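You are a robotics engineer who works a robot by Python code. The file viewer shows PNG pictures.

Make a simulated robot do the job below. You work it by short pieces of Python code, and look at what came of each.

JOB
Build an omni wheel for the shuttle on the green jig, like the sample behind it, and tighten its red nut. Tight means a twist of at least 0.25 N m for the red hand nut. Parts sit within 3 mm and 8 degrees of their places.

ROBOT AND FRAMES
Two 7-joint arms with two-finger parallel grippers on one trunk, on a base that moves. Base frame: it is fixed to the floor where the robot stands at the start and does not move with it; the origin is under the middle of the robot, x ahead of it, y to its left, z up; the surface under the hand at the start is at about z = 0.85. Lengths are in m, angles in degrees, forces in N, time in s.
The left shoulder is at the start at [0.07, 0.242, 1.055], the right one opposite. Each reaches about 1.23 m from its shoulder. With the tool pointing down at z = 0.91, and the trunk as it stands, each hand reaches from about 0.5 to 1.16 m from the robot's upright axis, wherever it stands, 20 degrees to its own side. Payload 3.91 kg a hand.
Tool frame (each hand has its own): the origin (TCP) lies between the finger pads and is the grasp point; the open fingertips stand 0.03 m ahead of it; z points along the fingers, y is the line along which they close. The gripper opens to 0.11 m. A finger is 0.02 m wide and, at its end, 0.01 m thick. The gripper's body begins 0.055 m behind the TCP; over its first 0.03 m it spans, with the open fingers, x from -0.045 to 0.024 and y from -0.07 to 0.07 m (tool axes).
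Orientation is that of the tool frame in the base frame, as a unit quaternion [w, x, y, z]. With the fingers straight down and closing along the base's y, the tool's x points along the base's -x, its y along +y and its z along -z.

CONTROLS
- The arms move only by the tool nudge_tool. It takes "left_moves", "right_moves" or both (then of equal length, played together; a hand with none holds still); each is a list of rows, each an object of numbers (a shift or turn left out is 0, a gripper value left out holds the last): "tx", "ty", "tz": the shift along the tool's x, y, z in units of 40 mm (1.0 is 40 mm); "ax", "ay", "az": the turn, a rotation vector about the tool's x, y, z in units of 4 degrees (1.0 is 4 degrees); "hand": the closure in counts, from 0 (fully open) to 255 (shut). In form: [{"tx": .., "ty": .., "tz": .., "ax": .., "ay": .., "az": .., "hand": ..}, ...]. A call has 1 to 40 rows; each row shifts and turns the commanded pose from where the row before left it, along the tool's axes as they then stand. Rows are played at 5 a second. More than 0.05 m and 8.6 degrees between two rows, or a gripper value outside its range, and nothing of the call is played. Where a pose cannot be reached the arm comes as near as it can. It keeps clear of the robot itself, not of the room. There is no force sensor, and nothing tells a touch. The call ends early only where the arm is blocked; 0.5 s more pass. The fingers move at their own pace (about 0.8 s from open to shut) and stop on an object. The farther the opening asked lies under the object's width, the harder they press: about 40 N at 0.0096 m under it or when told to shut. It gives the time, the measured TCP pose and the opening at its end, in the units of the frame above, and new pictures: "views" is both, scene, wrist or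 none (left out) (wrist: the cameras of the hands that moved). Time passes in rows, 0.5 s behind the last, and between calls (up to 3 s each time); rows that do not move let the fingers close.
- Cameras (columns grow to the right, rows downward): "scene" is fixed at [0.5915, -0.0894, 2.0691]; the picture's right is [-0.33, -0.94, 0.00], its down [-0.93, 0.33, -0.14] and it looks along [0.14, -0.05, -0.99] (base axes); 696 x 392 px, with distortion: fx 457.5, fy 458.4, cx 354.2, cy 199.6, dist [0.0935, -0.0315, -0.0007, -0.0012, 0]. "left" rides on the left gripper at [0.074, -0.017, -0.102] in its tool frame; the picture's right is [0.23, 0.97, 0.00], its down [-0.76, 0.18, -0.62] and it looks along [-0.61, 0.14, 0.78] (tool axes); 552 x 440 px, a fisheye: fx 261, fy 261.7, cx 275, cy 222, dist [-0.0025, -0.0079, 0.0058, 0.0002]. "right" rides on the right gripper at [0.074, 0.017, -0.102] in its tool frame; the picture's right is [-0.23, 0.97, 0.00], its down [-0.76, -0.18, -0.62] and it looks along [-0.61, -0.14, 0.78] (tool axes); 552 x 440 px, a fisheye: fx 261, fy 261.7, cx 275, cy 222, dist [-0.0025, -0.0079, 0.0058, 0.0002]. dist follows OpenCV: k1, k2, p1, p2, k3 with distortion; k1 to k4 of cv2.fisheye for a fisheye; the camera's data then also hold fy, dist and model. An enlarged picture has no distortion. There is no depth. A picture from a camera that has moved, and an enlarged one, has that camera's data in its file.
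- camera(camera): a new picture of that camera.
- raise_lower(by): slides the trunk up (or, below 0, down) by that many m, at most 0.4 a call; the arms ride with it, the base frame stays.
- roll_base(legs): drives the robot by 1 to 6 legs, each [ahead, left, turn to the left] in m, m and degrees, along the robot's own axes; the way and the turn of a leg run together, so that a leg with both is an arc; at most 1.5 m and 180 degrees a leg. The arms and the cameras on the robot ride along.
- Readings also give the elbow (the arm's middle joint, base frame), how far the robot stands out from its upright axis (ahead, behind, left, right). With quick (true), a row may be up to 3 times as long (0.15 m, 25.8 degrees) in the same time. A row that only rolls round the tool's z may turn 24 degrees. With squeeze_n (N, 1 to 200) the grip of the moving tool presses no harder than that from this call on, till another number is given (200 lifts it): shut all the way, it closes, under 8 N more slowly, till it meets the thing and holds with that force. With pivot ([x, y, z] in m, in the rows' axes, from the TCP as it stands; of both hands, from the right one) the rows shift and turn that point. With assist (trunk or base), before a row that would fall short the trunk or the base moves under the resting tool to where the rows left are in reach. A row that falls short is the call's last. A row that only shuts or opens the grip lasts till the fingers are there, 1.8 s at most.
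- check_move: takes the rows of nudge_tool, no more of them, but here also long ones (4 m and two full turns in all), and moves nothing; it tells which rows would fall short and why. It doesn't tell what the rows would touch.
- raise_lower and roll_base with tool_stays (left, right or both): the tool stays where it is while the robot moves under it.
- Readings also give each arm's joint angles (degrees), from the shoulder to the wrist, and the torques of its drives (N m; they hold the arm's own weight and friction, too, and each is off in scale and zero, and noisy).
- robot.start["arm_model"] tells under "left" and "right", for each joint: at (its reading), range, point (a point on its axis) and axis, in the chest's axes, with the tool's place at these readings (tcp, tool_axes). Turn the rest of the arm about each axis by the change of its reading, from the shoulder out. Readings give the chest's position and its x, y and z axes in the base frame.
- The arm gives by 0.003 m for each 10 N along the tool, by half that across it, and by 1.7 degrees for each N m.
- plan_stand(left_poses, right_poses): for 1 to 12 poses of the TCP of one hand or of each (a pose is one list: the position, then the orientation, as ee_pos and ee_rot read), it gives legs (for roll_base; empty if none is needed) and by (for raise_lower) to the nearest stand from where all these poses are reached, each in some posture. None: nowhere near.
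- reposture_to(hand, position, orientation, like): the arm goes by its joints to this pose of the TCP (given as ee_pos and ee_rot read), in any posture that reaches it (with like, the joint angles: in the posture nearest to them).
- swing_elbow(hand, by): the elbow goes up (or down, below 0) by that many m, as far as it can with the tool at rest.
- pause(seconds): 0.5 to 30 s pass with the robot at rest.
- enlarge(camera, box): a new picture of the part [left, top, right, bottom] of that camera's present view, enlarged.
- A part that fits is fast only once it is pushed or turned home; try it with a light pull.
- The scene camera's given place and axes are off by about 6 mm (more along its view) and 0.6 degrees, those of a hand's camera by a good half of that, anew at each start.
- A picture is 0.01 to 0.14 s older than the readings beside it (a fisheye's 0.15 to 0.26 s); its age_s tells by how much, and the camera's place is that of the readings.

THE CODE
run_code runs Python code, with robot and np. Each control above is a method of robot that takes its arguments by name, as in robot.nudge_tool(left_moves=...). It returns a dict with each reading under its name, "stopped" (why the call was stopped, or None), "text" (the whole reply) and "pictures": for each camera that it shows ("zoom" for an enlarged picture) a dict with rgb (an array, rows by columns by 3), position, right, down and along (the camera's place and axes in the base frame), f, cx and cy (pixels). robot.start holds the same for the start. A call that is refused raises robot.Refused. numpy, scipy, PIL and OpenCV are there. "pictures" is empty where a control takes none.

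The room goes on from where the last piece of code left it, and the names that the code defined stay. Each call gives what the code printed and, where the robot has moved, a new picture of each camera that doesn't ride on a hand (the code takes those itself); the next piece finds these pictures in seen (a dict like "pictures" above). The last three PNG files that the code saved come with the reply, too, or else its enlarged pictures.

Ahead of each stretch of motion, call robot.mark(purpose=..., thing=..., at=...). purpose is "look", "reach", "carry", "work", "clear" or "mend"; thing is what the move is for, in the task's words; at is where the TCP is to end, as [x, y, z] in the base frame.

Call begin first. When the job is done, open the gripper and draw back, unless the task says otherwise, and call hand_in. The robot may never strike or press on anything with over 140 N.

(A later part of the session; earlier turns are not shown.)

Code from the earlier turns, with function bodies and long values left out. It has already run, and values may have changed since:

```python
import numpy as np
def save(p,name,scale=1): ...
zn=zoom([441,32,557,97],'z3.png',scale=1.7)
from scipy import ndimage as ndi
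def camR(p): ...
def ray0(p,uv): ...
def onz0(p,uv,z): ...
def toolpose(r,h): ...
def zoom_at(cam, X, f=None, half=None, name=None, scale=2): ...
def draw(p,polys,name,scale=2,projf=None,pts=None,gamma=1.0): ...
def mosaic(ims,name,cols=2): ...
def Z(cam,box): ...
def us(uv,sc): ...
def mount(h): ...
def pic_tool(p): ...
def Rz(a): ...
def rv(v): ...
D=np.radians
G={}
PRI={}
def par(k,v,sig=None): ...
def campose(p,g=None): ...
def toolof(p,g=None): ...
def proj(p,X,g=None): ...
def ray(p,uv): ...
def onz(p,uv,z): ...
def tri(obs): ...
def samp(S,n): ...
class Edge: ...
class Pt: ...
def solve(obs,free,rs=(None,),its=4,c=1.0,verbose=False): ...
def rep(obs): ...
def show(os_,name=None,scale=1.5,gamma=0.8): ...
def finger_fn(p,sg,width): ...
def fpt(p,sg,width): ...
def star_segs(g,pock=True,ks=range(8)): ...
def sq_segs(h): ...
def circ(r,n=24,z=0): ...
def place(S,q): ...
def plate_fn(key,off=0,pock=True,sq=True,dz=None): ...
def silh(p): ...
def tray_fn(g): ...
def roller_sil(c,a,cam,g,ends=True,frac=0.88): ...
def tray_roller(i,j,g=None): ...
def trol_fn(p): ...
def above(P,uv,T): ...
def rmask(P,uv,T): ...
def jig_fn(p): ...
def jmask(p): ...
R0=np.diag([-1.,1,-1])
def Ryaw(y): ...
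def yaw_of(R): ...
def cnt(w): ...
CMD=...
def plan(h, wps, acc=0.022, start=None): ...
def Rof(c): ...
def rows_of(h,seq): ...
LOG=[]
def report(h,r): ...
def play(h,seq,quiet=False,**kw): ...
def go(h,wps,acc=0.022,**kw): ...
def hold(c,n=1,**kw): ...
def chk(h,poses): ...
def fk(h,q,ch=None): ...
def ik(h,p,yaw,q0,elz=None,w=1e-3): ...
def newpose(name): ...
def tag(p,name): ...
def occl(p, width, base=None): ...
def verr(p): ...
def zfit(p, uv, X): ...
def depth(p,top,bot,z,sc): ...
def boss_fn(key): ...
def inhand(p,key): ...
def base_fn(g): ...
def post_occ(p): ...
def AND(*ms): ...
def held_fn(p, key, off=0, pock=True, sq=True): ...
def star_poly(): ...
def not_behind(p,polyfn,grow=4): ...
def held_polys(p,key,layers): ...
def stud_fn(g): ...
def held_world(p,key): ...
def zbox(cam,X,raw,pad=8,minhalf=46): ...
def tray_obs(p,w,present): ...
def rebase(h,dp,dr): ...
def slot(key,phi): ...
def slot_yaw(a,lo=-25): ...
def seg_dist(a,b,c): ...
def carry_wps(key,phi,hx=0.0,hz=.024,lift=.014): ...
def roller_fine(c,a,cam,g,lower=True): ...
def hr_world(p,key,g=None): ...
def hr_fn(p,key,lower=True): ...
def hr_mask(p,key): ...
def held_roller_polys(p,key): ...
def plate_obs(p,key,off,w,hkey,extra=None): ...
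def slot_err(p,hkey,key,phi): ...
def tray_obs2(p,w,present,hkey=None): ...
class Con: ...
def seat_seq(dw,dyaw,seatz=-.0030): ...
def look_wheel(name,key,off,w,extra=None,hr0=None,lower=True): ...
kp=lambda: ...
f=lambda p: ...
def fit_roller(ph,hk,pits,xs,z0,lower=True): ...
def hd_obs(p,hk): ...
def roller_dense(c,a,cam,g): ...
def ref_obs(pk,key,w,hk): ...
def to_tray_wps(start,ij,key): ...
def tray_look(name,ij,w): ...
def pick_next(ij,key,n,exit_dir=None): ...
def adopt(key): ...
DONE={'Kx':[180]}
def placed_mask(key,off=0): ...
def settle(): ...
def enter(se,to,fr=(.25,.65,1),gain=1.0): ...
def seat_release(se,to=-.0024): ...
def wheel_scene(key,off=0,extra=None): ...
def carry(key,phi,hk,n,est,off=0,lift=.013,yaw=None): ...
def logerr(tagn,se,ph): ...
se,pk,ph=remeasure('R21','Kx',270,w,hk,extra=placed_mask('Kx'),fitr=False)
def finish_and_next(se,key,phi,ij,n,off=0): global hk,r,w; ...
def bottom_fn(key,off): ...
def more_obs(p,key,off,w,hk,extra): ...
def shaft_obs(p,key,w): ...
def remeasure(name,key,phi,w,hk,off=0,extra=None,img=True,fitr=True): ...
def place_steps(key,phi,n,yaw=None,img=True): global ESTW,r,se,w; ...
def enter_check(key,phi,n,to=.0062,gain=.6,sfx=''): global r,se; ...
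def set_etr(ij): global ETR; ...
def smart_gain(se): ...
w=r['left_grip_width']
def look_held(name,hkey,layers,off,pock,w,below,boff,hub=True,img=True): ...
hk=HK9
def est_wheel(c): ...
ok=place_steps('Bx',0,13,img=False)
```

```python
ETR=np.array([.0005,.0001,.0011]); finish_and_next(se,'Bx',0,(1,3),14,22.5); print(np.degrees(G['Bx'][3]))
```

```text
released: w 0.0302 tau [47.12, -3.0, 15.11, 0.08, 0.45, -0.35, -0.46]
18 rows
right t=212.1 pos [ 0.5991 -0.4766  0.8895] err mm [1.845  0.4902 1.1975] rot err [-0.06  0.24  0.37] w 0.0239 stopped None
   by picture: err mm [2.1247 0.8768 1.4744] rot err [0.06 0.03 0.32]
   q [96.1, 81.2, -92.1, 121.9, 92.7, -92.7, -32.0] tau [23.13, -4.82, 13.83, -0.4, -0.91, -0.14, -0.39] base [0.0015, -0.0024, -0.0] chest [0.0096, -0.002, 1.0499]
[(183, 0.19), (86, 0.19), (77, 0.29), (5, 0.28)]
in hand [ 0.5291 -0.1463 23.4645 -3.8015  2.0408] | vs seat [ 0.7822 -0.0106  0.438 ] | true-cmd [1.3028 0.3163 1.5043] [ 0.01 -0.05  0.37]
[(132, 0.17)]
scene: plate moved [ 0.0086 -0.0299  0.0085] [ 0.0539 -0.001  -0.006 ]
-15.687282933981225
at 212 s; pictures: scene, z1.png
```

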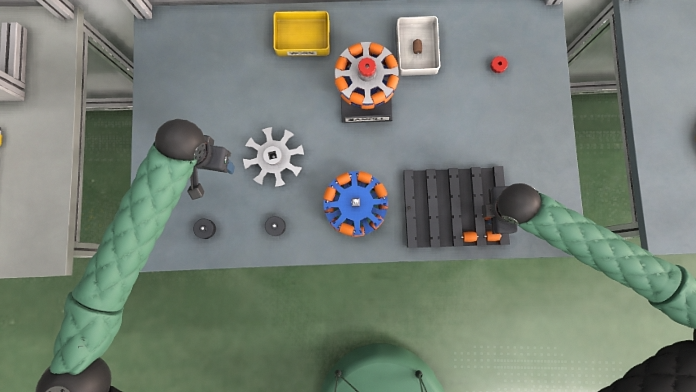

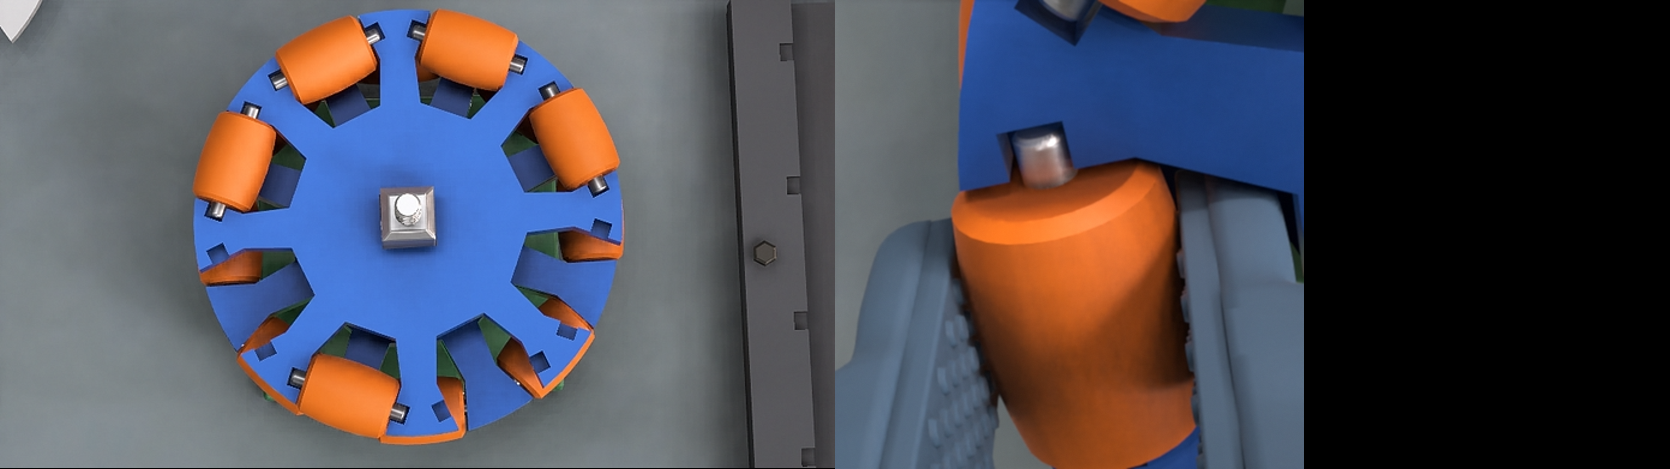

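```python
def est_wheel(c): return np.array([-.0003,.0020,.0008])
ok=place_steps('Bx',90,14,img=False)
if ok: print('gain',smart_gain(se)); enter_check('Bx',90,14,to=.0074,gain=smart_gain(se))
```

```text
right t=216.2 pos [ 0.7343 -0.0812  0.9633] err mm [ 2.3231  0.2687 -1.0796] rot err [-0.21 -0.04  0.38] w 0.0239 stopped None
   q [101.7, 36.7, -92.3, 106.7, 99.8, -91.6, 63.0] tau [45.74, -3.03, 14.09, -0.88, 0.29, -0.45, -0.43] base [0.0015, -0.0024, -0.0] chest [0.0117, -0.0001, 1.0485]
[(183, 0.21), (106, 0.28), (21, 0.2), (49, 0.54), (32, 0.48)]
in hand [ 0.4892 -0.2089 23.4827 -3.7361  2.7035] | radial,tangential,up mm [-0.0315 -2.3905 11.4603] yaw -0.06 pitch 0.15 | true-cmd [ 2.0072  2.2912 -0.7208] [-0.15 -0.21  0.3 ]
hover [-0.0003 -2.3705 11.4694]
gain 0.7468859464765673
[(184, 0.26), (91, 0.25), (10, 0.32), (52, 0.5), (32, 0.42)]
in hand [ 0.5091 -0.1776 23.4736 -3.7688  2.3722] | radial,tangential,up mm [-0.3064  0.1715  7.3128] yaw -0.03 pitch 0.12 | true-cmd [ 1.2586  1.9215 -0.8079] [-0.22 -0.25  0.3 ]
at 218 s; pictures: scene, z1.png
```

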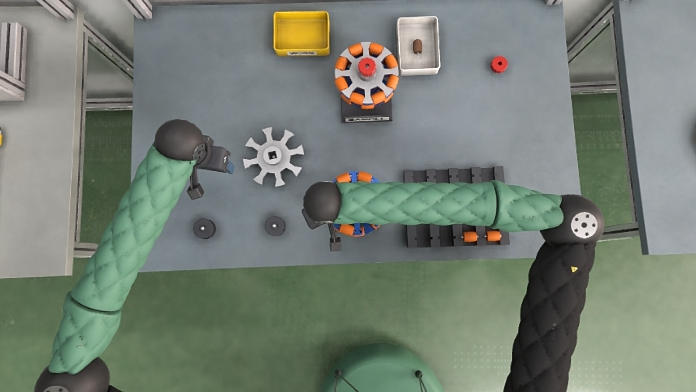

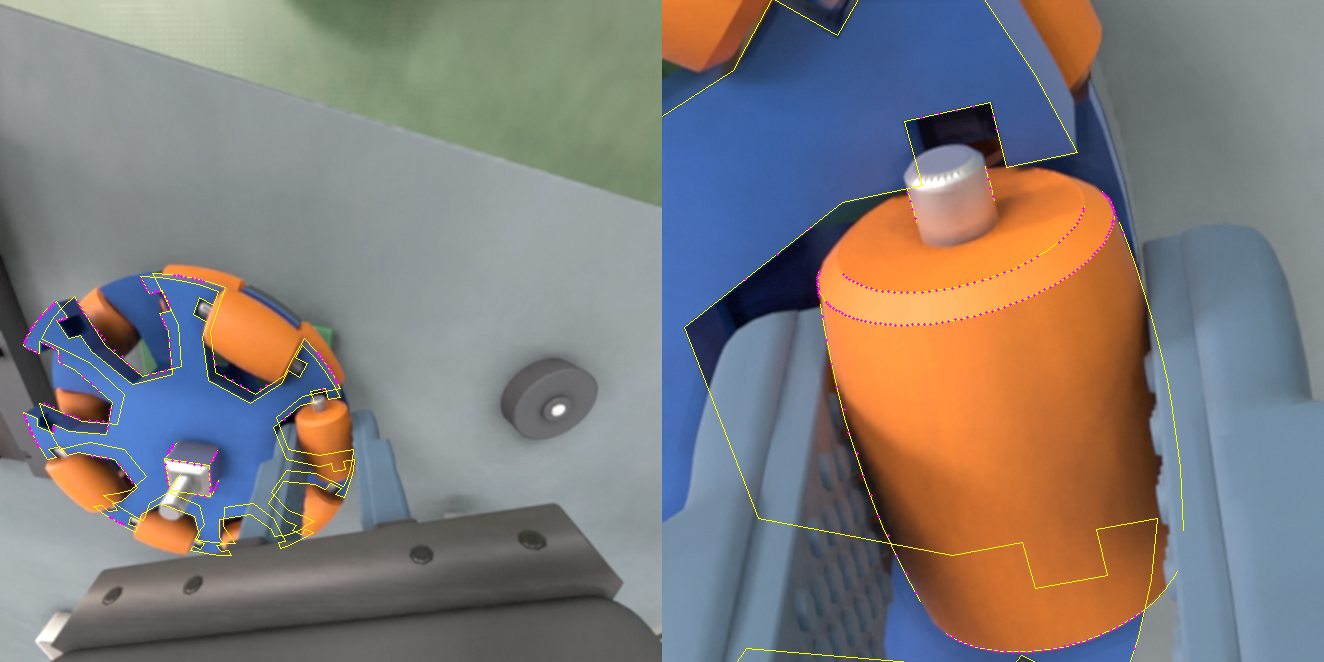

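```python
ETR=np.array([.0009,.0002,.0009]); finish_and_next(se,'Bx',90,(0,2),15,22.5); print(np.degrees(G['Bx'][3]))
```

```text
released: w 0.0301 tau [45.48, -2.76, 14.25, -0.16, 0.35, -0.44, -0.45]
18 rows
right t=225.3 pos [ 0.5642 -0.4048  0.8892] err mm [ 0.9186 -1.0954  0.6975] rot err [-0.15  0.17  0.21] w 0.0239 stopped None
   by picture: err mm [ 1.4062 -0.3877 -1.0235] rot err [-0.23  0.12  0.1 ]
   q [93.9, 78.5, -90.0, 129.4, 92.8, -92.5, -21.6] tau [23.53, -4.12, 12.69, -0.39, -0.66, 0.46, -0.4] base [0.0015, -0.0024, -0.0] chest [0.0082, -0.0016, 1.0488]
[(160, 0.21), (71, 0.19), (53, 0.41), (9, 0.27)]
in hand [-1.1913 -0.1661 21.7431  0.566  -0.1302] | vs seat [0.622  0.1747 0.3168] | true-cmd [ 1.0907 -0.8899 -0.538 ] [-0.24  0.01  0.16]
[(109, 0.18)]
scene: plate moved [ 0.0125 -0.0314  0.0118] [ 0.0156 -0.0022 -0.0068]
-15.67171288726343
at 225 s; pictures: scene, z1.png
```

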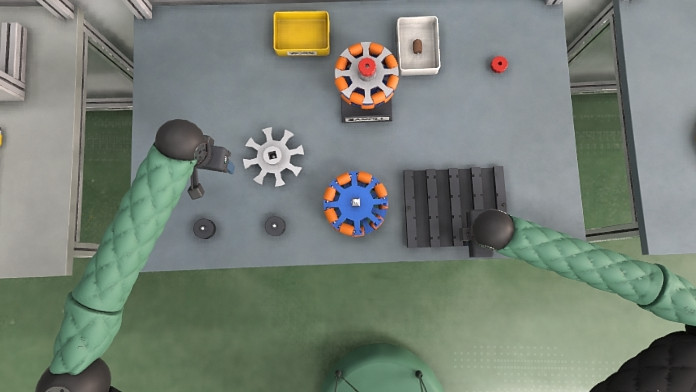

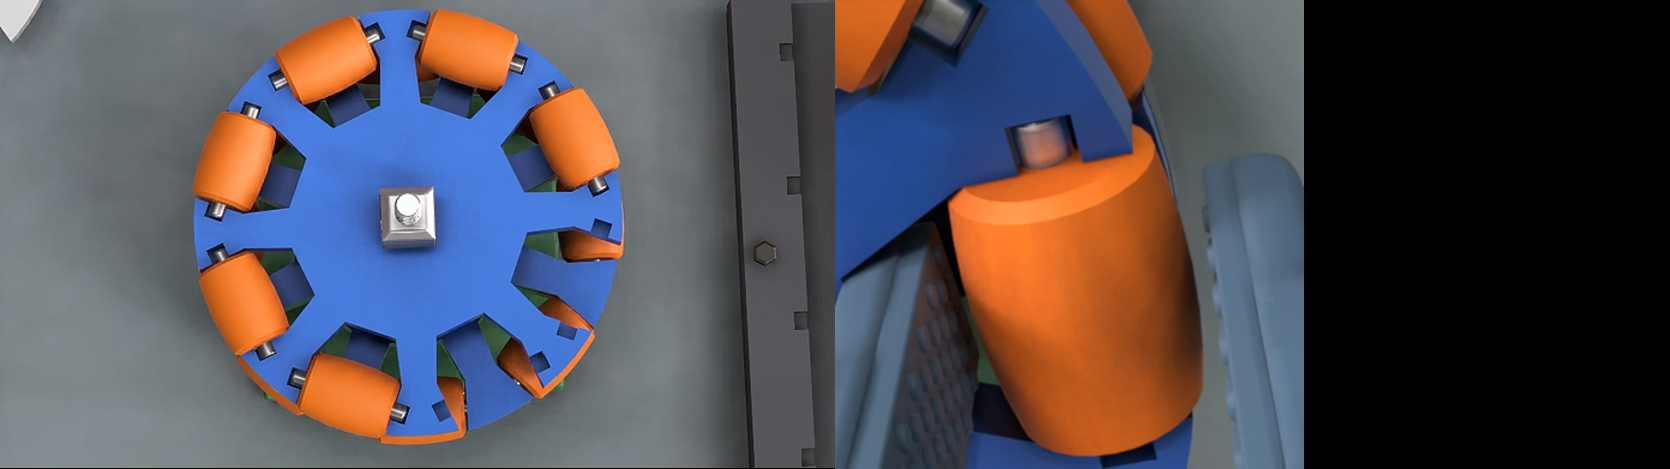

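```python
def est_wheel(c): return np.array([.0011,.0005,-.0001])
ok=place_steps('Bx',225,15,img=False)
if ok: print('gain',smart_gain(se)); enter_check('Bx',225,15,to=.0074,gain=smart_gain(se))
```

```text
right t=229.9 pos [ 0.6965 -0.2037  0.9633] err mm [ 0.5812  2.0504 -0.2582] rot err [-0.38  0.03  0.31] w 0.0239 stopped None
   q [96.9, 50.3, -85.8, 114.5, 97.5, -96.8, -77.0] tau [40.06, -2.57, 13.82, -0.13, 0.31, -0.43, -0.37] base [0.0015, -0.0024, -0.0] chest [0.011, -0.0017, 1.0501]
[(141, 0.28), (45, 0.52), (18, 0.23), (36, 0.31), (31, 0.53)]
in hand [-1.2235 -0.1933 21.7851 -0.0728 -2.2578] | radial,tangential,up mm [-0.4004 -0.3376 12.4687] yaw 0.05 pitch -0.19 | true-cmd [ 1.1992  1.002  -0.593 ] [-0.25  0.14  0.12]
hover [-0.3868 -0.3214 12.4897]
gain 0.25
[(142, 0.27), (50, 0.47), (16, 0.44), (36, 0.25), (31, 0.65)]
in hand [-1.2074 -0.1797 21.7641  0.2466 -1.194 ] | radial,tangential,up mm [-0.3222 -0.354   9.1882] yaw 0.01 pitch -0.26 | true-cmd [1.1635 1.1043 1.194 ] [-0.27  0.23  0.14]
at 231 s; pictures: scene, z1.png
```

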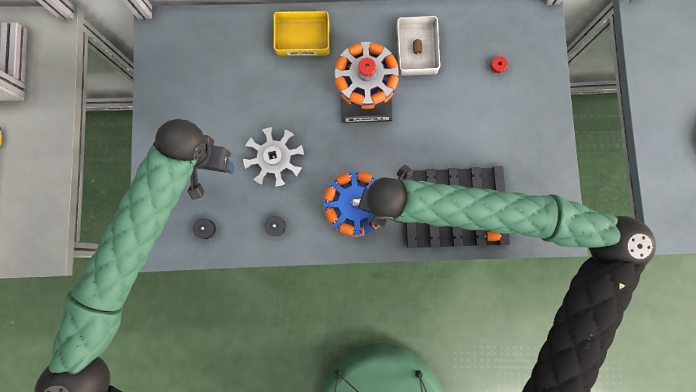

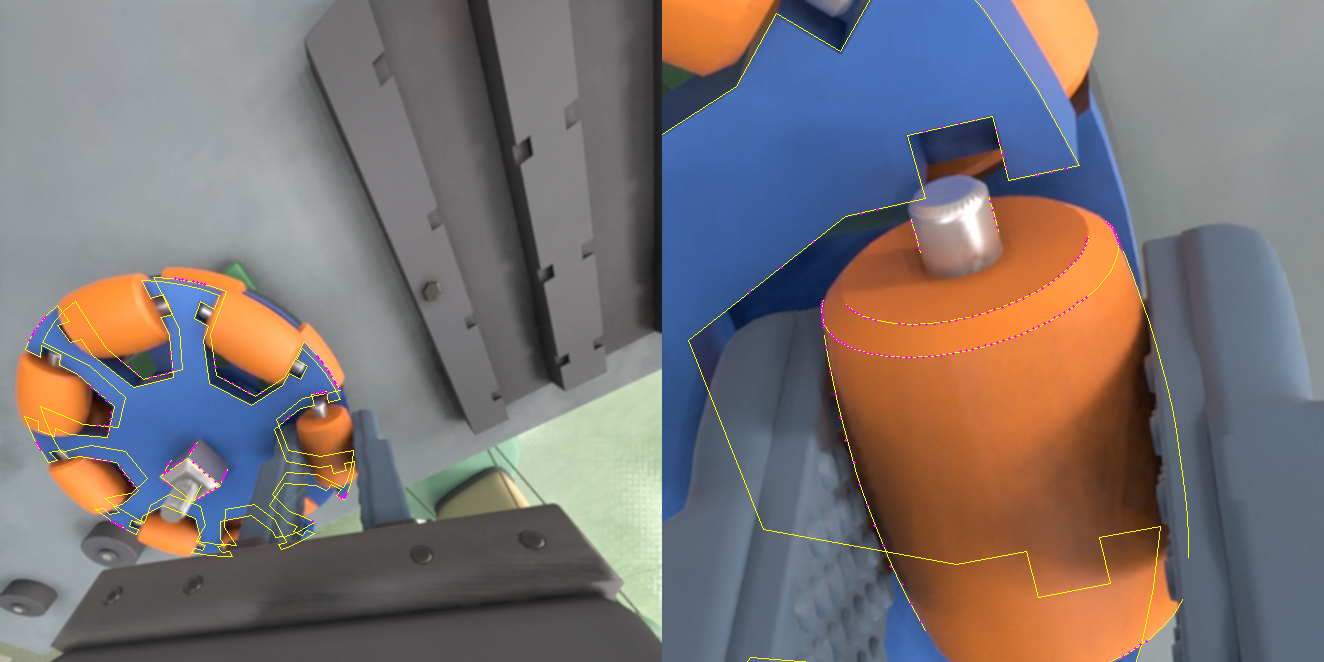

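```python
print(LOG[-1][2]['right_joint torques'],LOG[-1][2]['right_ee_pos'],CMD['right']['p'],LOG[-2][2]['right_joint torques'],LOG[-1][2]['chest position'],LOG[-2][2]['chest position'])
r=settle(); report('right',r)
se,pk,ph=remeasure('B15b','Bx',225+22.5,w,hk,0,extra=placed_mask('Bx',22.5),fitr=True,img=False)
```

```text
[40.48, -3.55, 14.7, 0.48, 0.21, -0.39, -0.36] [0.6958, -0.2047, 0.96] [ 0.6959 -0.2059  0.9585] [41.93, -3.89, 14.1, 0.05, 0.14, -0.46, -0.38] [0.011, -0.0017, 1.0501] [0.011, -0.0017, 1.0501]
right t=231.9 pos [ 0.6958 -0.2047  0.96  ] err mm [-0.1222  1.1761  1.5315] rot err [-0.38  0.03  0.31] w 0.0239 stopped None
   q [96.6, 50.4, -85.9, 114.6, 97.3, -96.6, -77.0] tau [40.96, -3.07, 14.05, -0.44, 0.27, -0.37, -0.38] base [0.0015, -0.0024, -0.0] chest [0.011, -0.0017, 1.0501]
[(144, 0.24), (50, 0.48), (16, 0.43), (35, 0.34), (31, 0.55)]
in hand [-1.1964 -0.1749 21.7565 -0.7394 -3.0871] | radial,tangential,up mm [-0.2815 -0.2635  9.2309] yaw 0.11 pitch -0.21 | true-cmd [1.2037 1.0265 1.2292] [-0.27  0.23  0.14]
at 232 s; pictures: scene, z1.png
```

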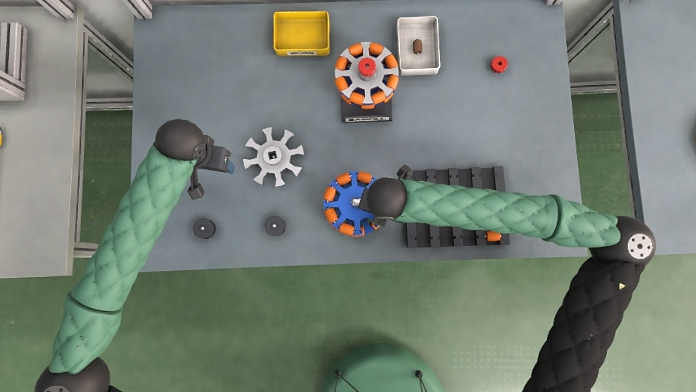

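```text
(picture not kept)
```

```python
enter_check('Bx',225,15,to=.0055,gain=0.0,sfx='c')
```

```text
[(136, 0.29), (48, 0.52), (7, 0.23), (34, 0.35), (31, 0.57)]
in hand [-1.1964 -0.1749 21.7565 -0.7394 -3.0871] | radial,tangential,up mm [-0.0114  0.6689  4.8343] yaw 0.08 pitch -0.19 | true-cmd [1.7548 0.2311 0.5639] [-0.26  0.19  0.11]
at 233 s; pictures: scene, z1.png
```

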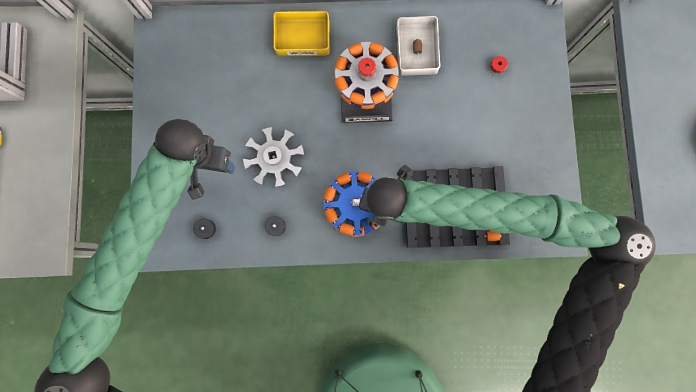

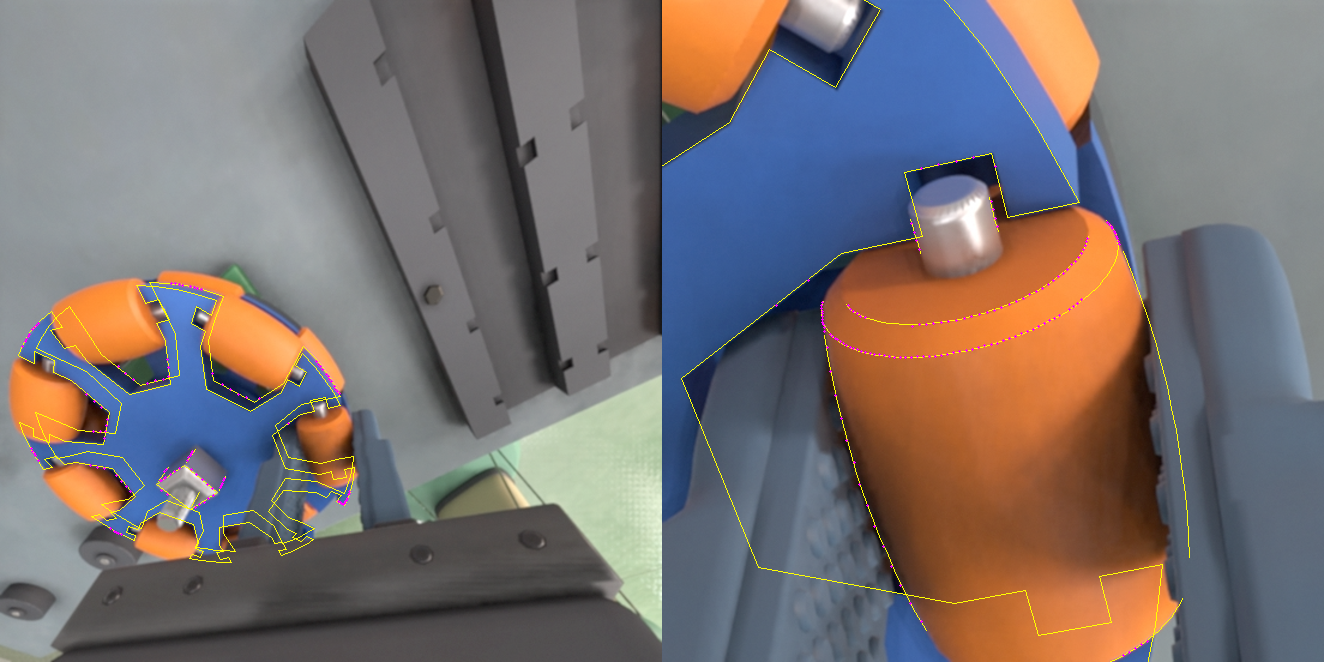

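```python
ETR=np.array([.0009,-.0001,.0006]); finish_and_next(se,'Bx',225,(0,3),16,22.5); print(np.degrees(G['Bx'][3]))
```

```text
released: w 0.0301 tau [40.78, -2.93, 14.17, -0.06, 0.29, -0.32, -0.42]
17 rows
right t=240.3 pos [ 0.5457 -0.4601  0.8919] err mm [0.4334 0.5579 3.0975] rot err [-0.04 -0.18  0.12] w 0.0238 stopped None
   by picture: err mm [2.2176 0.083  2.5373] rot err [ 0.02 -0.27  0.19]
   q [93.6, 84.9, -88.9, 129.0, 92.8, -93.1, -28.4] tau [18.56, -2.18, 10.62, 0.61, 0.09, -0.14, -0.25] base [0.0015, -0.0024, -0.0] chest [0.0088, -0.0026, 1.0499]
[(182, 0.18), (65, 0.08), (10, 0.07)]
in hand [ 1.1741 -0.2079 25.3028 -4.6696  0.6753] | vs seat [ 0.6922 -0.0326  0.4196] | true-cmd [1.6418 0.7454 2.8271] [ 0.02 -0.29  0.21]
[(88, 0.18)]
scene: plate moved [0.2202 0.1366 0.0216] [-0.4223 -0.0007 -0.0089]
-16.09399005695849
at 240 s; pictures: scene, z1.png
```

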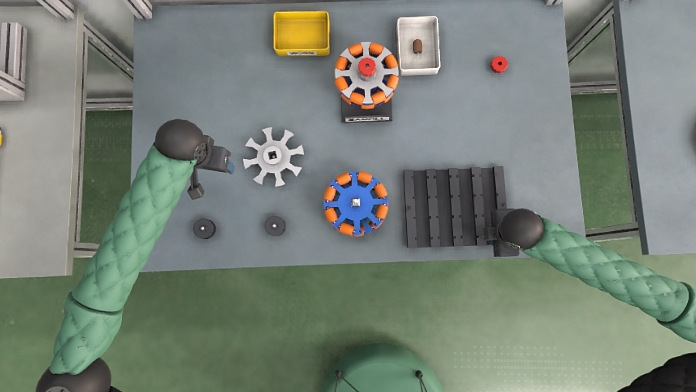

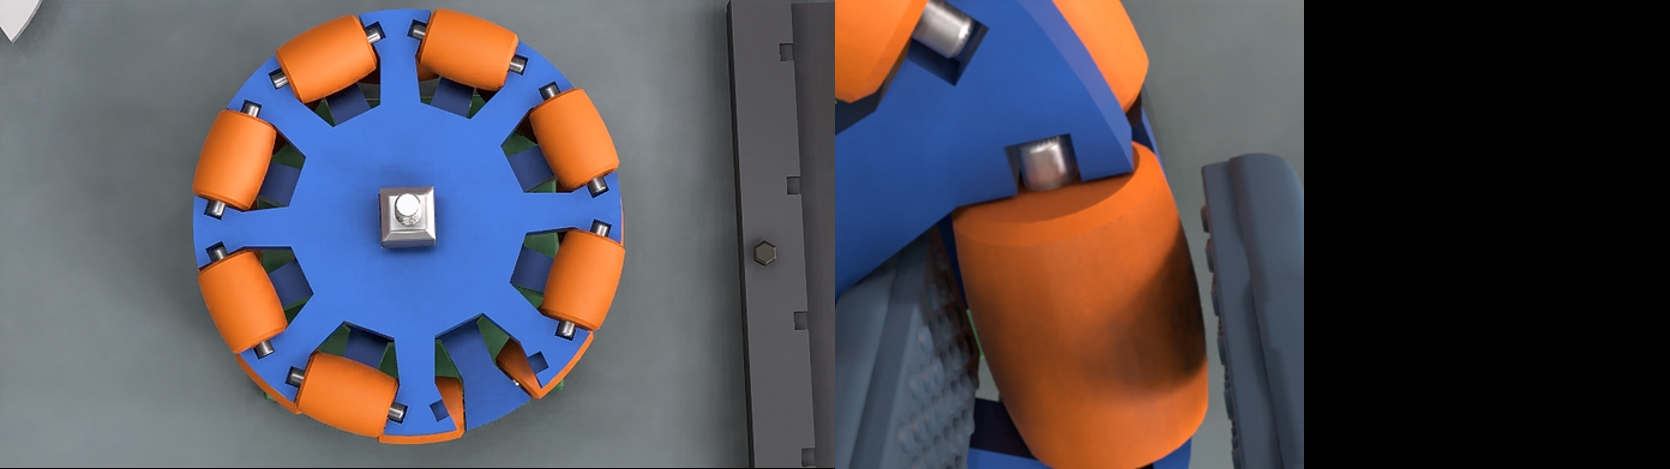

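```python
def est_wheel(c): return np.array([.0010,.0009,.0005])
ok=place_steps('Bx',180,16,img=False)
if ok: print('gain',smart_gain(se)); enter_check('Bx',180,16,to=.0070,gain=smart_gain(se))
```

```text
right t=244.1 pos [ 0.6688 -0.1544  0.9673] err mm [0.0632 2.3297 0.7821] rot err [-0.46  0.08  0.12] w 0.0238 stopped None
   q [98.3, 46.8, -86.8, 117.4, 98.8, -95.7, -25.0] tau [41.14, -3.86, 13.56, -0.97, 0.28, -0.36, -0.46] base [0.0015, -0.0024, -0.0] chest [0.0104, -0.0011, 1.0526]
[(184, 0.21), (47, 0.49), (22, 0.31), (26, 0.4), (33, 0.51)]
in hand [ 1.2085 -0.2318 25.3011 -7.3847  1.2705] | radial,tangential,up mm [ 0.7411 -0.4552 13.6794] yaw -0.33 pitch 0.51 | true-cmd [0.2938 1.3523 1.1766] [-0.31  0.08 -0.06]
hover [ 0.753  -0.4724 13.6786]
gain 0.32501197792807224
[(182, 0.22), (40, 0.41), (11, 0.44), (36, 0.4), (32, 0.41)]
in hand [ 1.1913 -0.2198 25.3019 -6.0272  0.9729] | radial,tangential,up mm [0.6203 0.5287 6.8173] yaw -0.30 pitch 0.46 | true-cmd [0.2409 0.5059 0.9931] [-0.33  0.   -0.05]
at 245 s; pictures: scene, z1.png
```

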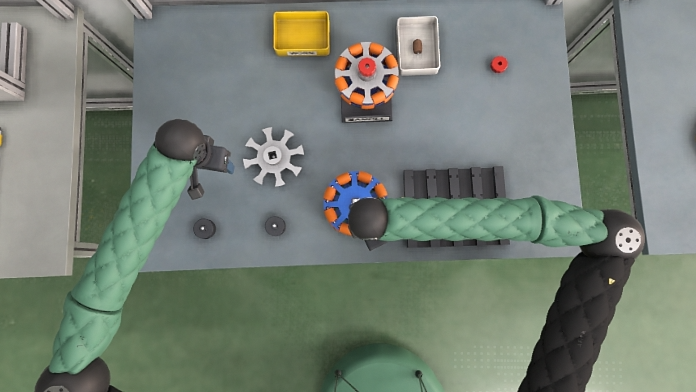

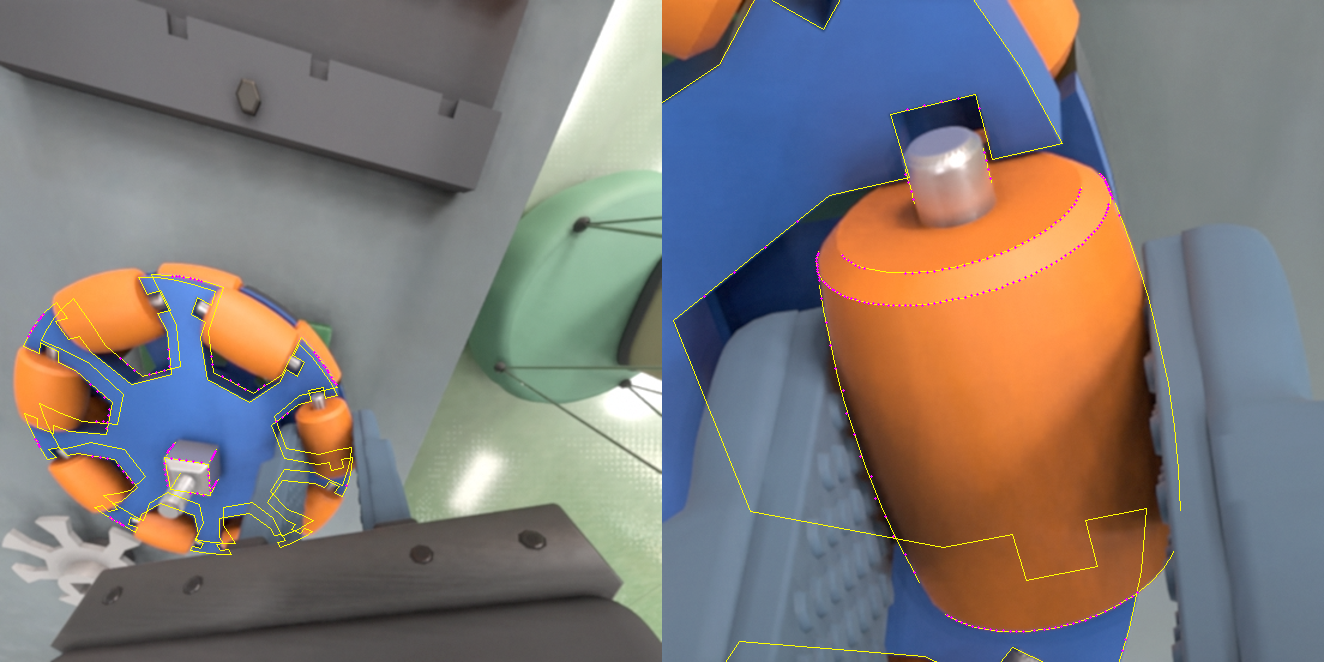

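```python
zn2=Z('scene',[470,48,528,81]); print(zn2['f'])
G['N']=np.r_[onz(zn,us((603,318),1.7),.872)[0],0.]; print(G['N'])
par('ng',[.0208,.0009,.0055])
def nut_outline(g,z=0,shrink=0):
    r,e,rh=g['ng']; A=np.linspace(0,2*np.pi,97); R=r-shrink+e*np.cos(12*A); C=np.c_[R*np.cos(A),R*np.sin(A),np.full(97,z)]; return np.stack([C[:-1],C[1:]],1)
# lobes' phase from the outline
im=zn['rgb'].astype(float); red=((im[...,0]-im[...,1])>60).astype(float); A=np.linspace(0,2*np.pi,360,endpoint=False); rr=np.linspace(.015,.03,151); Rr=[]
for a in A:
    uv=proj(zn,G['N'][:3]+np.c_[rr*np.cos(a),rr*np.sin(a),0*rr]); Rr.append(rr[0]+ndi.map_coordinates(red,[uv[:,1],uv[:,0]],order=1).sum()*1e-4)
Rr=np.array(Rr); away=np.arctan2(G['N'][1]+.09,G['N'][0]-.59); m=np.abs((A-away+np.pi)%(2*np.pi)-np.pi)<D(75)
X=np.c_[np.ones(m.sum()),np.cos(12*A[m]),np.sin(12*A[m]),np.cos(A[m]),np.sin(A[m])]; co=np.linalg.lstsq(X,Rr[m],rcond=None)[0]; print(co*1000,'lobe at',np.degrees(np.arctan2(co[2],co[1]))/12)
save(zn2,'z1.png',1.5)
```

```text
5450.1
[ 0.9775 -0.6508  0.872   0.    ]
[21.3473 -0.3465 -0.2806 -0.4163  0.5443] lobe at -11.749745291514346
at 245 s; pictures: z1.png
```

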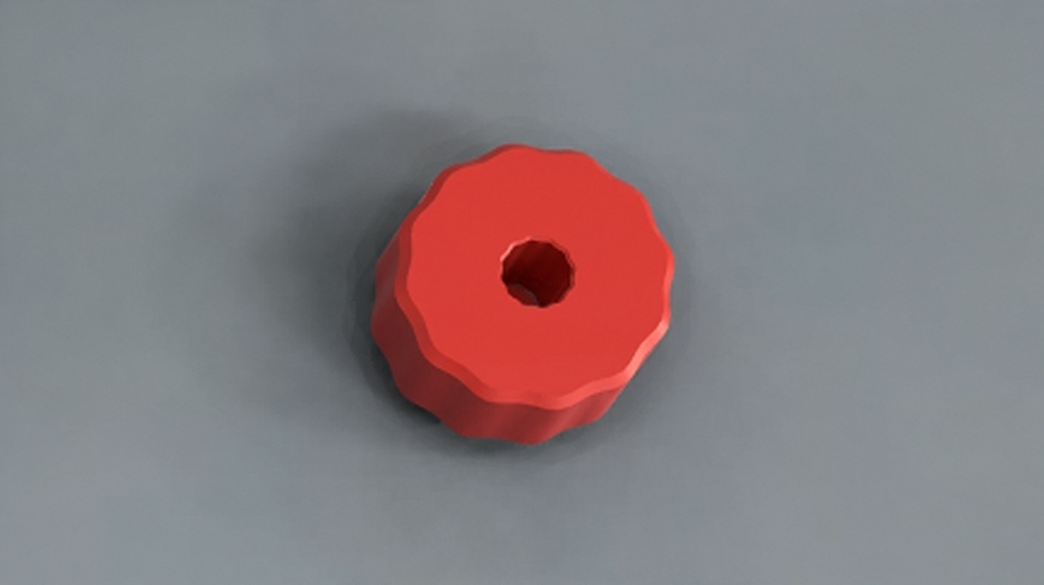

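```python
r=seat_release(se); DONE['Bx'].append(180)
c=CMD['right']; N=G['N']; tg=np.array([N[0],N[1],.925])-np.array([.0005,-.001,.001])
seq=plan('right',[dict(z=c['p'][2]+.022,v=.012,r=.003),dict(z=1.015,r=.028,hand=cnt(.062)),dict(p=[tg[0],tg[1],.99],yaw=123.1,r=.05),dict(p=tg,v=.03)])
for q in seq:
    if q['p'][2]<c['p'][2]+.03 and np.linalg.norm(q['p'][:2]-c['p'][:2])<.03: q['hand']=c['hand']
ck=robot.check_move(right_moves=rows_of('right',seq+[{**seq[-1],'p':seq[-1]['p']-[0,0,.042]}]))['text']; print(ck,len(seq))
if 'every row is in reach' in ck:
    robot.mark(purpose='reach',thing='red hand nut',at=[float(N[0]),float(N[1]),0.886])
    r=play('right',seq,views='none',quiet=True); r=settle(); report('right',r)
    zc,o=wheel_scene('Bx',22.5,placed_mask('Bx',22.5)); adopt('Bx'); print(np.degrees(G['Bx'][3]))
    newpose('N1'); Nh=tag(Z('right',[225,105,317,197]),'N1')
    mosaic([draw(zc,[],None,1.3),draw(Nh,list(place(nut_outline(G),np.r_[N[:3],D(-11.75)])),None,1.3,proj)],'z1.png')
```

```text
released: w 0.03 tau [41.6, -2.62, 14.56, -0.47, -0.03, -0.35, -0.29]
every row is in reach 19
right t=251.7 pos [ 0.981  -0.6481  0.9255] err mm [4.0274 1.6635 1.5   ] rot err [-0.3  -0.1   0.08] w 0.0619 stopped None
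   q [93.8, 46.2, -87.5, 46.1, 88.1, -95.0, -123.4] tau [50.73, -3.66, 8.82, 2.73, 0.3, -0.36, -0.37] base [0.0015, -0.0024, -0.0] chest [0.0126, -0.0022, 1.0531]
[(72, 0.2)]
scene: plate moved [0.2734 0.0983 0.026 ] [-1.3409 -0.0009 -0.0084]
-17.434904038052363
at 252 s; pictures: scene, z1.png
```

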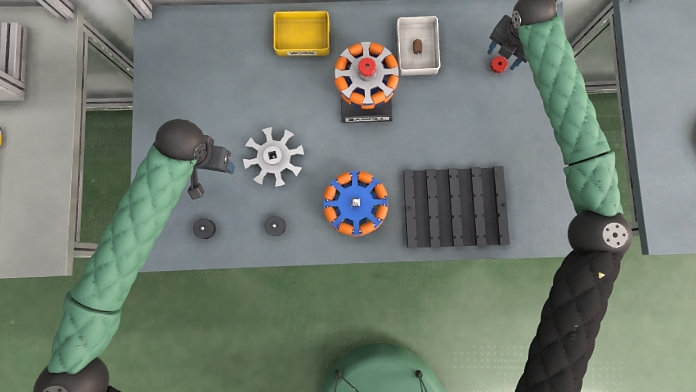

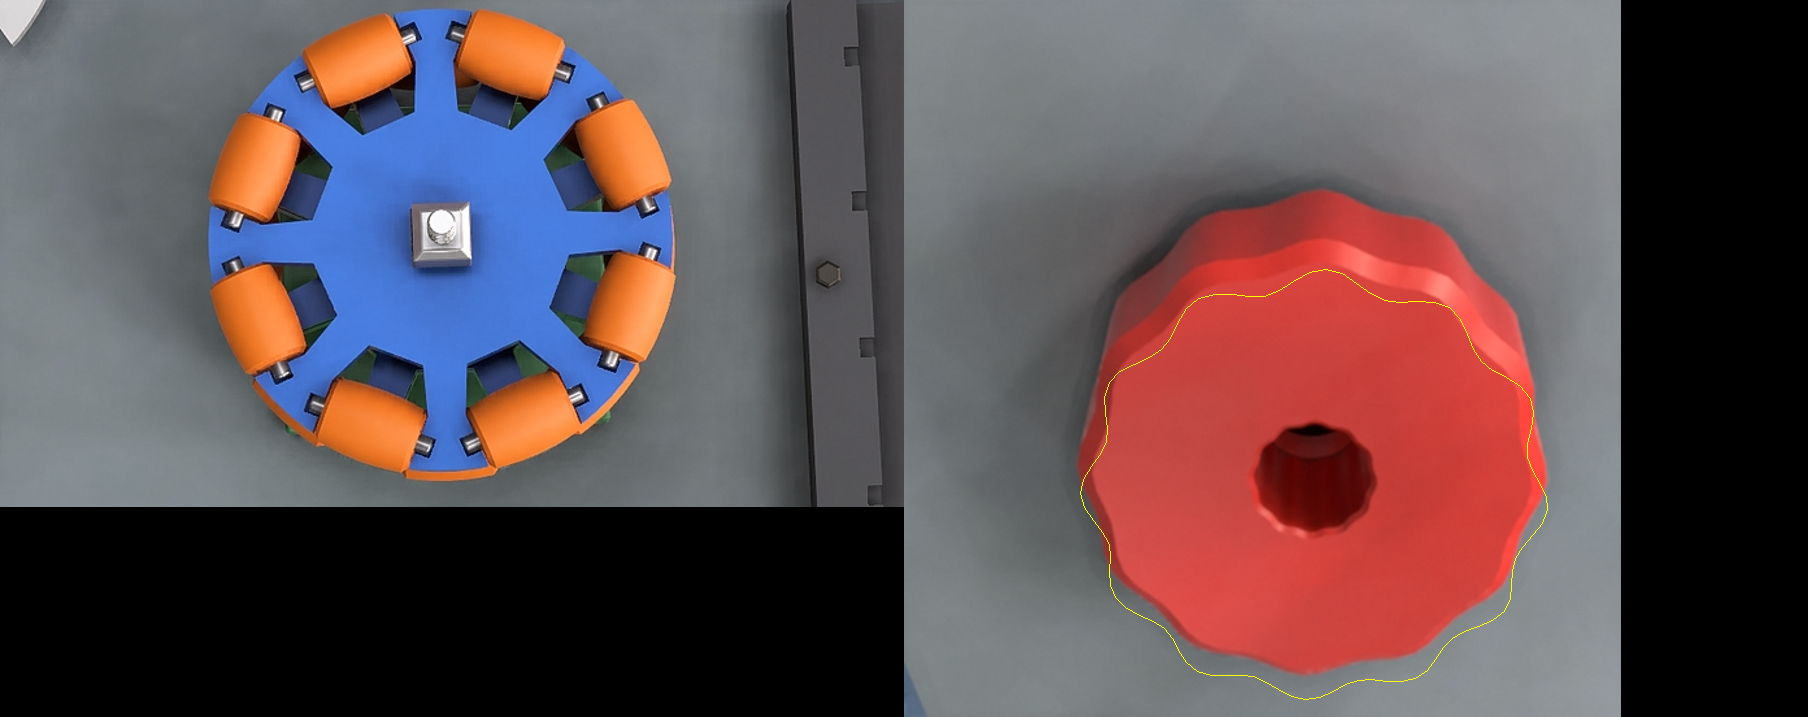

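```python
par('ng',[.0212,.025,.0200,.0056,.0012,.0145],[.001,.02,.001,.001,.001,.003])  # outer radius, lobe share, top face radius, hole radius, chamfer height, lower edge
def lob(r,e,z,n=96):
    A=np.linspace(0,2*np.pi,n+1); R=r*(1+e*np.cos(12*A)); C=np.c_[R*np.cos(A),R*np.sin(A),np.full(n+1,z)]; return np.stack([C[:-1],C[1:]],1)
def nut_local(g):
    r,e,rt,rh,ch,lo=g['ng']; return np.concatenate([lob(r,e,-ch),lob(rt,e,0),lob(rh,e,0,48)[:,::-1],lob(r,e,-lo)])
def nut_mask(p,cfn):
    def m(P,uv,T):
        c=cfn(); d=P-c; d[:,2]=0; rr=np.linalg.norm(d,axis=1); d/=rr[:,None]; v=campose(p)[1]-c; v[2]=0; v/=np.linalg.norm(v); f=d@v
        k=np.arange(len(P)); n=len(P)//336
        k=k//n
        return np.where(k<96,True,np.where(k<192,f>-.3,np.where(k<240,True,f>.55)))
    return m
par('N',[*G['N'][:3],D(-11.75)])
zn2['cam']='scene'
eN=[Edge(p,lambda g:place(nut_local(g),g['N']),['N','ng'],1,.5 if p is Nh else .25,nut_mask(p,lambda:G['N'][:3]),thr=1.5) for p in (Nh,zn2)]
X=onz(Nh,us((1315-904,480),1.3),.872)[0]; G['N1'][:2]=(G['N'][:3]-X)[:2]
solve(eN[:1],['N1'],rs=(8,5)); solve(eN[1:],['N'],rs=(6,4))
PRI['N']=(np.array([.9775,-.6508,.872,D(-11.75)]),np.array([.003,.003,.0015,.05]))
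sd=solve(eN,['N1','N','ng'],rs=(5,3,2,2)); rep(eN)
print(G['N'],np.degrees(G['N'][3]),G['ng']*1000,sd['N']*1000,verr(Nh))
R_,t_=toolof(Nh); print('nut top in tool',R_.T@(G['N'][:3]-t_)*1000)
mosaic([show(eN[0],None,1.4),show(eN[1],None,1.4)],'z1.png')
```

```text
[(16, 0.44), (228, 0.15)]
[ 0.9759 -0.6487  0.8761 -0.2044] -11.713969992606712 [21.4086 22.8509 19.7895  5.2854  1.0573 14.0134] [ 0.3235  0.4473  0.9319 14.8911] (array([ 0.0044, -0.0021,  0.002 ]), array([-0.1085, -0.1195,  0.1728]))
nut top in tool [-5.5662  2.8579 49.9067]
at 252 s; pictures: z1.png
```

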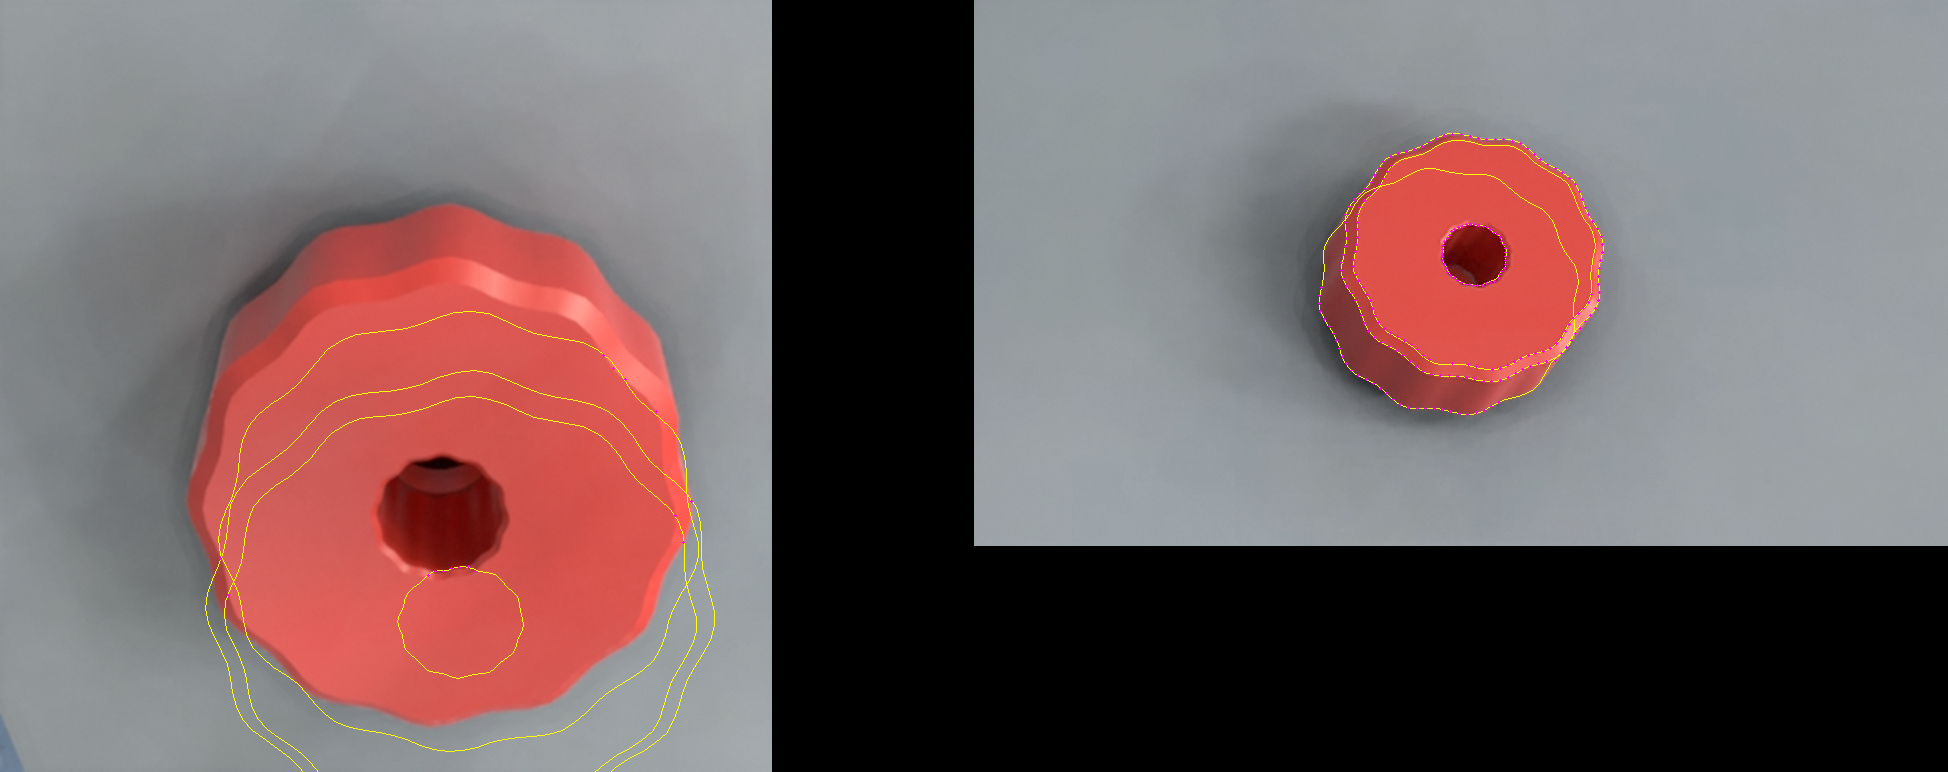

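```python
G['N1'][:]=0; G['N'][:3]=[.9775,-.6508,.872]
solve(eN[1:],['N','ng'],rs=(5,3,2)); print(G['N'],G['ng']*1000)
def nut_in_hand(p,key,uvh,z0s,yaw0,w=None):
    R_,t_=toolof(p); best=None
    def fn(g):
        R,t=toolof(p,g); return place(nut_local(g),g[key])@(R@R0).T+t
    ms=[nut_mask(p,lambda:toolof(p)[1]+toolof(p)[0]@R0@G[key][:3])]+([occl(p,w)] if w else [])
    o=Edge(p,fn,[key,'ng'],1,.5,AND(*ms),thr=1.5)
    for z0 in z0s:
        t,d=ray(p,uvh); c=(t-t_)@R_; d=d[0]@R_; X=c+d*(z0-c[2])/d[2]
        par(key,[*(R0@X),yaw0,0,0],[.01,.01,.01,.1,.004,.004]); solve([o],[key],rs=(8,5,3,2),its=2); sc=(np.abs(o.res(G))<.35).sum()
        if best is None or sc>best[0]: best=(sc,G[key].copy())
    G[key][:]=best[1]; sd=solve([o],[key],rs=(3,2)); print('nut fit',best[0],'top in tool',R0@G[key][:3]*1000,np.degrees(G[key][3:]),'sd',sd[key][:3]*1000); return o
yw=yaw_of(toolof(Nh)[0])
o=nut_in_hand(Nh,'Hn',us((441,515),1.4),(.050,.053,.056),D(-11.75-yw))
PRI['ng']=(G['ng'].copy(),np.array([.00003,.01,.0005,.0005,.0005,.002]))
sd=solve([o,eN[1]],['Hn','ng','N'],rs=(2,2)); rep([o,eN[1]]); print(R0@G['Hn'][:3]*1000,sd['Hn']*1000,G['ng']*1000,G['N'])
R_,t_=toolof(Nh); print('by hand camera',t_+R_@R0@G['Hn'][:3],'tool',t_)
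show(o,'z1.png',1.4)
```

```text
[ 0.9773 -0.6506  0.872  -0.2067] [21.4795 24.0474 19.8681  5.3594  1.1297 14.1116]
nut fit 203 top in tool [ 1.0818  2.54   57.2549] [-135.0973    0.0324    0.1368] sd [0.0708 0.0297 0.176 ]
[(228, 0.2), (229, 0.17)]
[ 1.0636  2.5329 57.2454] [0.134  0.0387 0.3012 4.6993 3.1498 3.2007] [21.4784 24.1937 19.9066  5.3311  1.1761 14.2006] [ 0.9773 -0.6507  0.8719 -0.2068]
by hand camera [ 0.9782 -0.652   0.8702] tool [ 0.9798 -0.6498  0.9275]
at 252 s; pictures: z1.png
```

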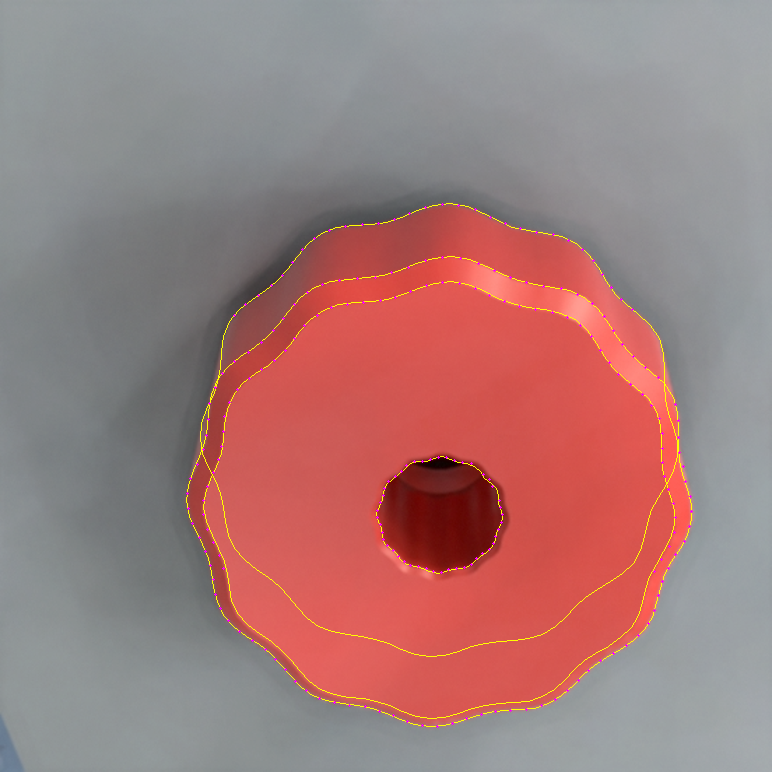

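```python
c=CMD['right']; R_=toolof(Nh)[0]; dt=R0@G['Hn'][:3]-np.array([-.0007,-.0002,.015]); dw=R_@dt; print(dw)
tg=c['p']+dw
robot.mark(purpose='reach',thing='red hand nut',at=[.978,-.651,.886])
seq=plan('right',[dict(p=[tg[0],tg[1],tg[2]+.02],v=.018,r=.004),dict(p=tg,v=.012)]); seq+=hold(seq[-1],1); seq+=hold(seq[-1],1,hand=255)
r=play('right',seq,squeeze_n=25); WN=r['right_grip_width']
NBOX=[205,130,337,262]
newpose('N2'); Nh2=tag(Z('right',NBOX),'N2')
R_,t_=toolof(Nh2); uv=proj(Nh2,t_+R_@[-.0007,-.0002,.015])[0]
o=nut_in_hand(Nh2,'Hn',uv,(.014,.015,.016),D(-135),WN); show(o,'z1.png',1.4)
```

```text
[-0.0014 -0.0029 -0.0423]
6 rows
right t=254.0 pos [ 0.9783 -0.6511  0.8849] err mm [2.6846 1.552  3.15  ] rot err [-0.04 -0.1   0.08] w 0.0412 stopped None
   by picture: err mm [ 2.4653 -0.0381  4.115 ] rot err [-0.01 -0.09  0.15]
   q [91.3, 46.8, -88.0, 46.6, 88.5, -92.2, -123.4] tau [49.13, -1.39, 8.21, 2.04, 0.09, -0.39, -0.46] base [0.0015, -0.0024, -0.0] chest [0.0119, -0.0028, 1.0541]
nut fit 146 top in tool [-0.4532 -0.2419 16.5071] [-135.1105    0.0781    0.2059] sd [0.1077 0.0466 0.1986]
at 254 s; pictures: scene, z1.png
```

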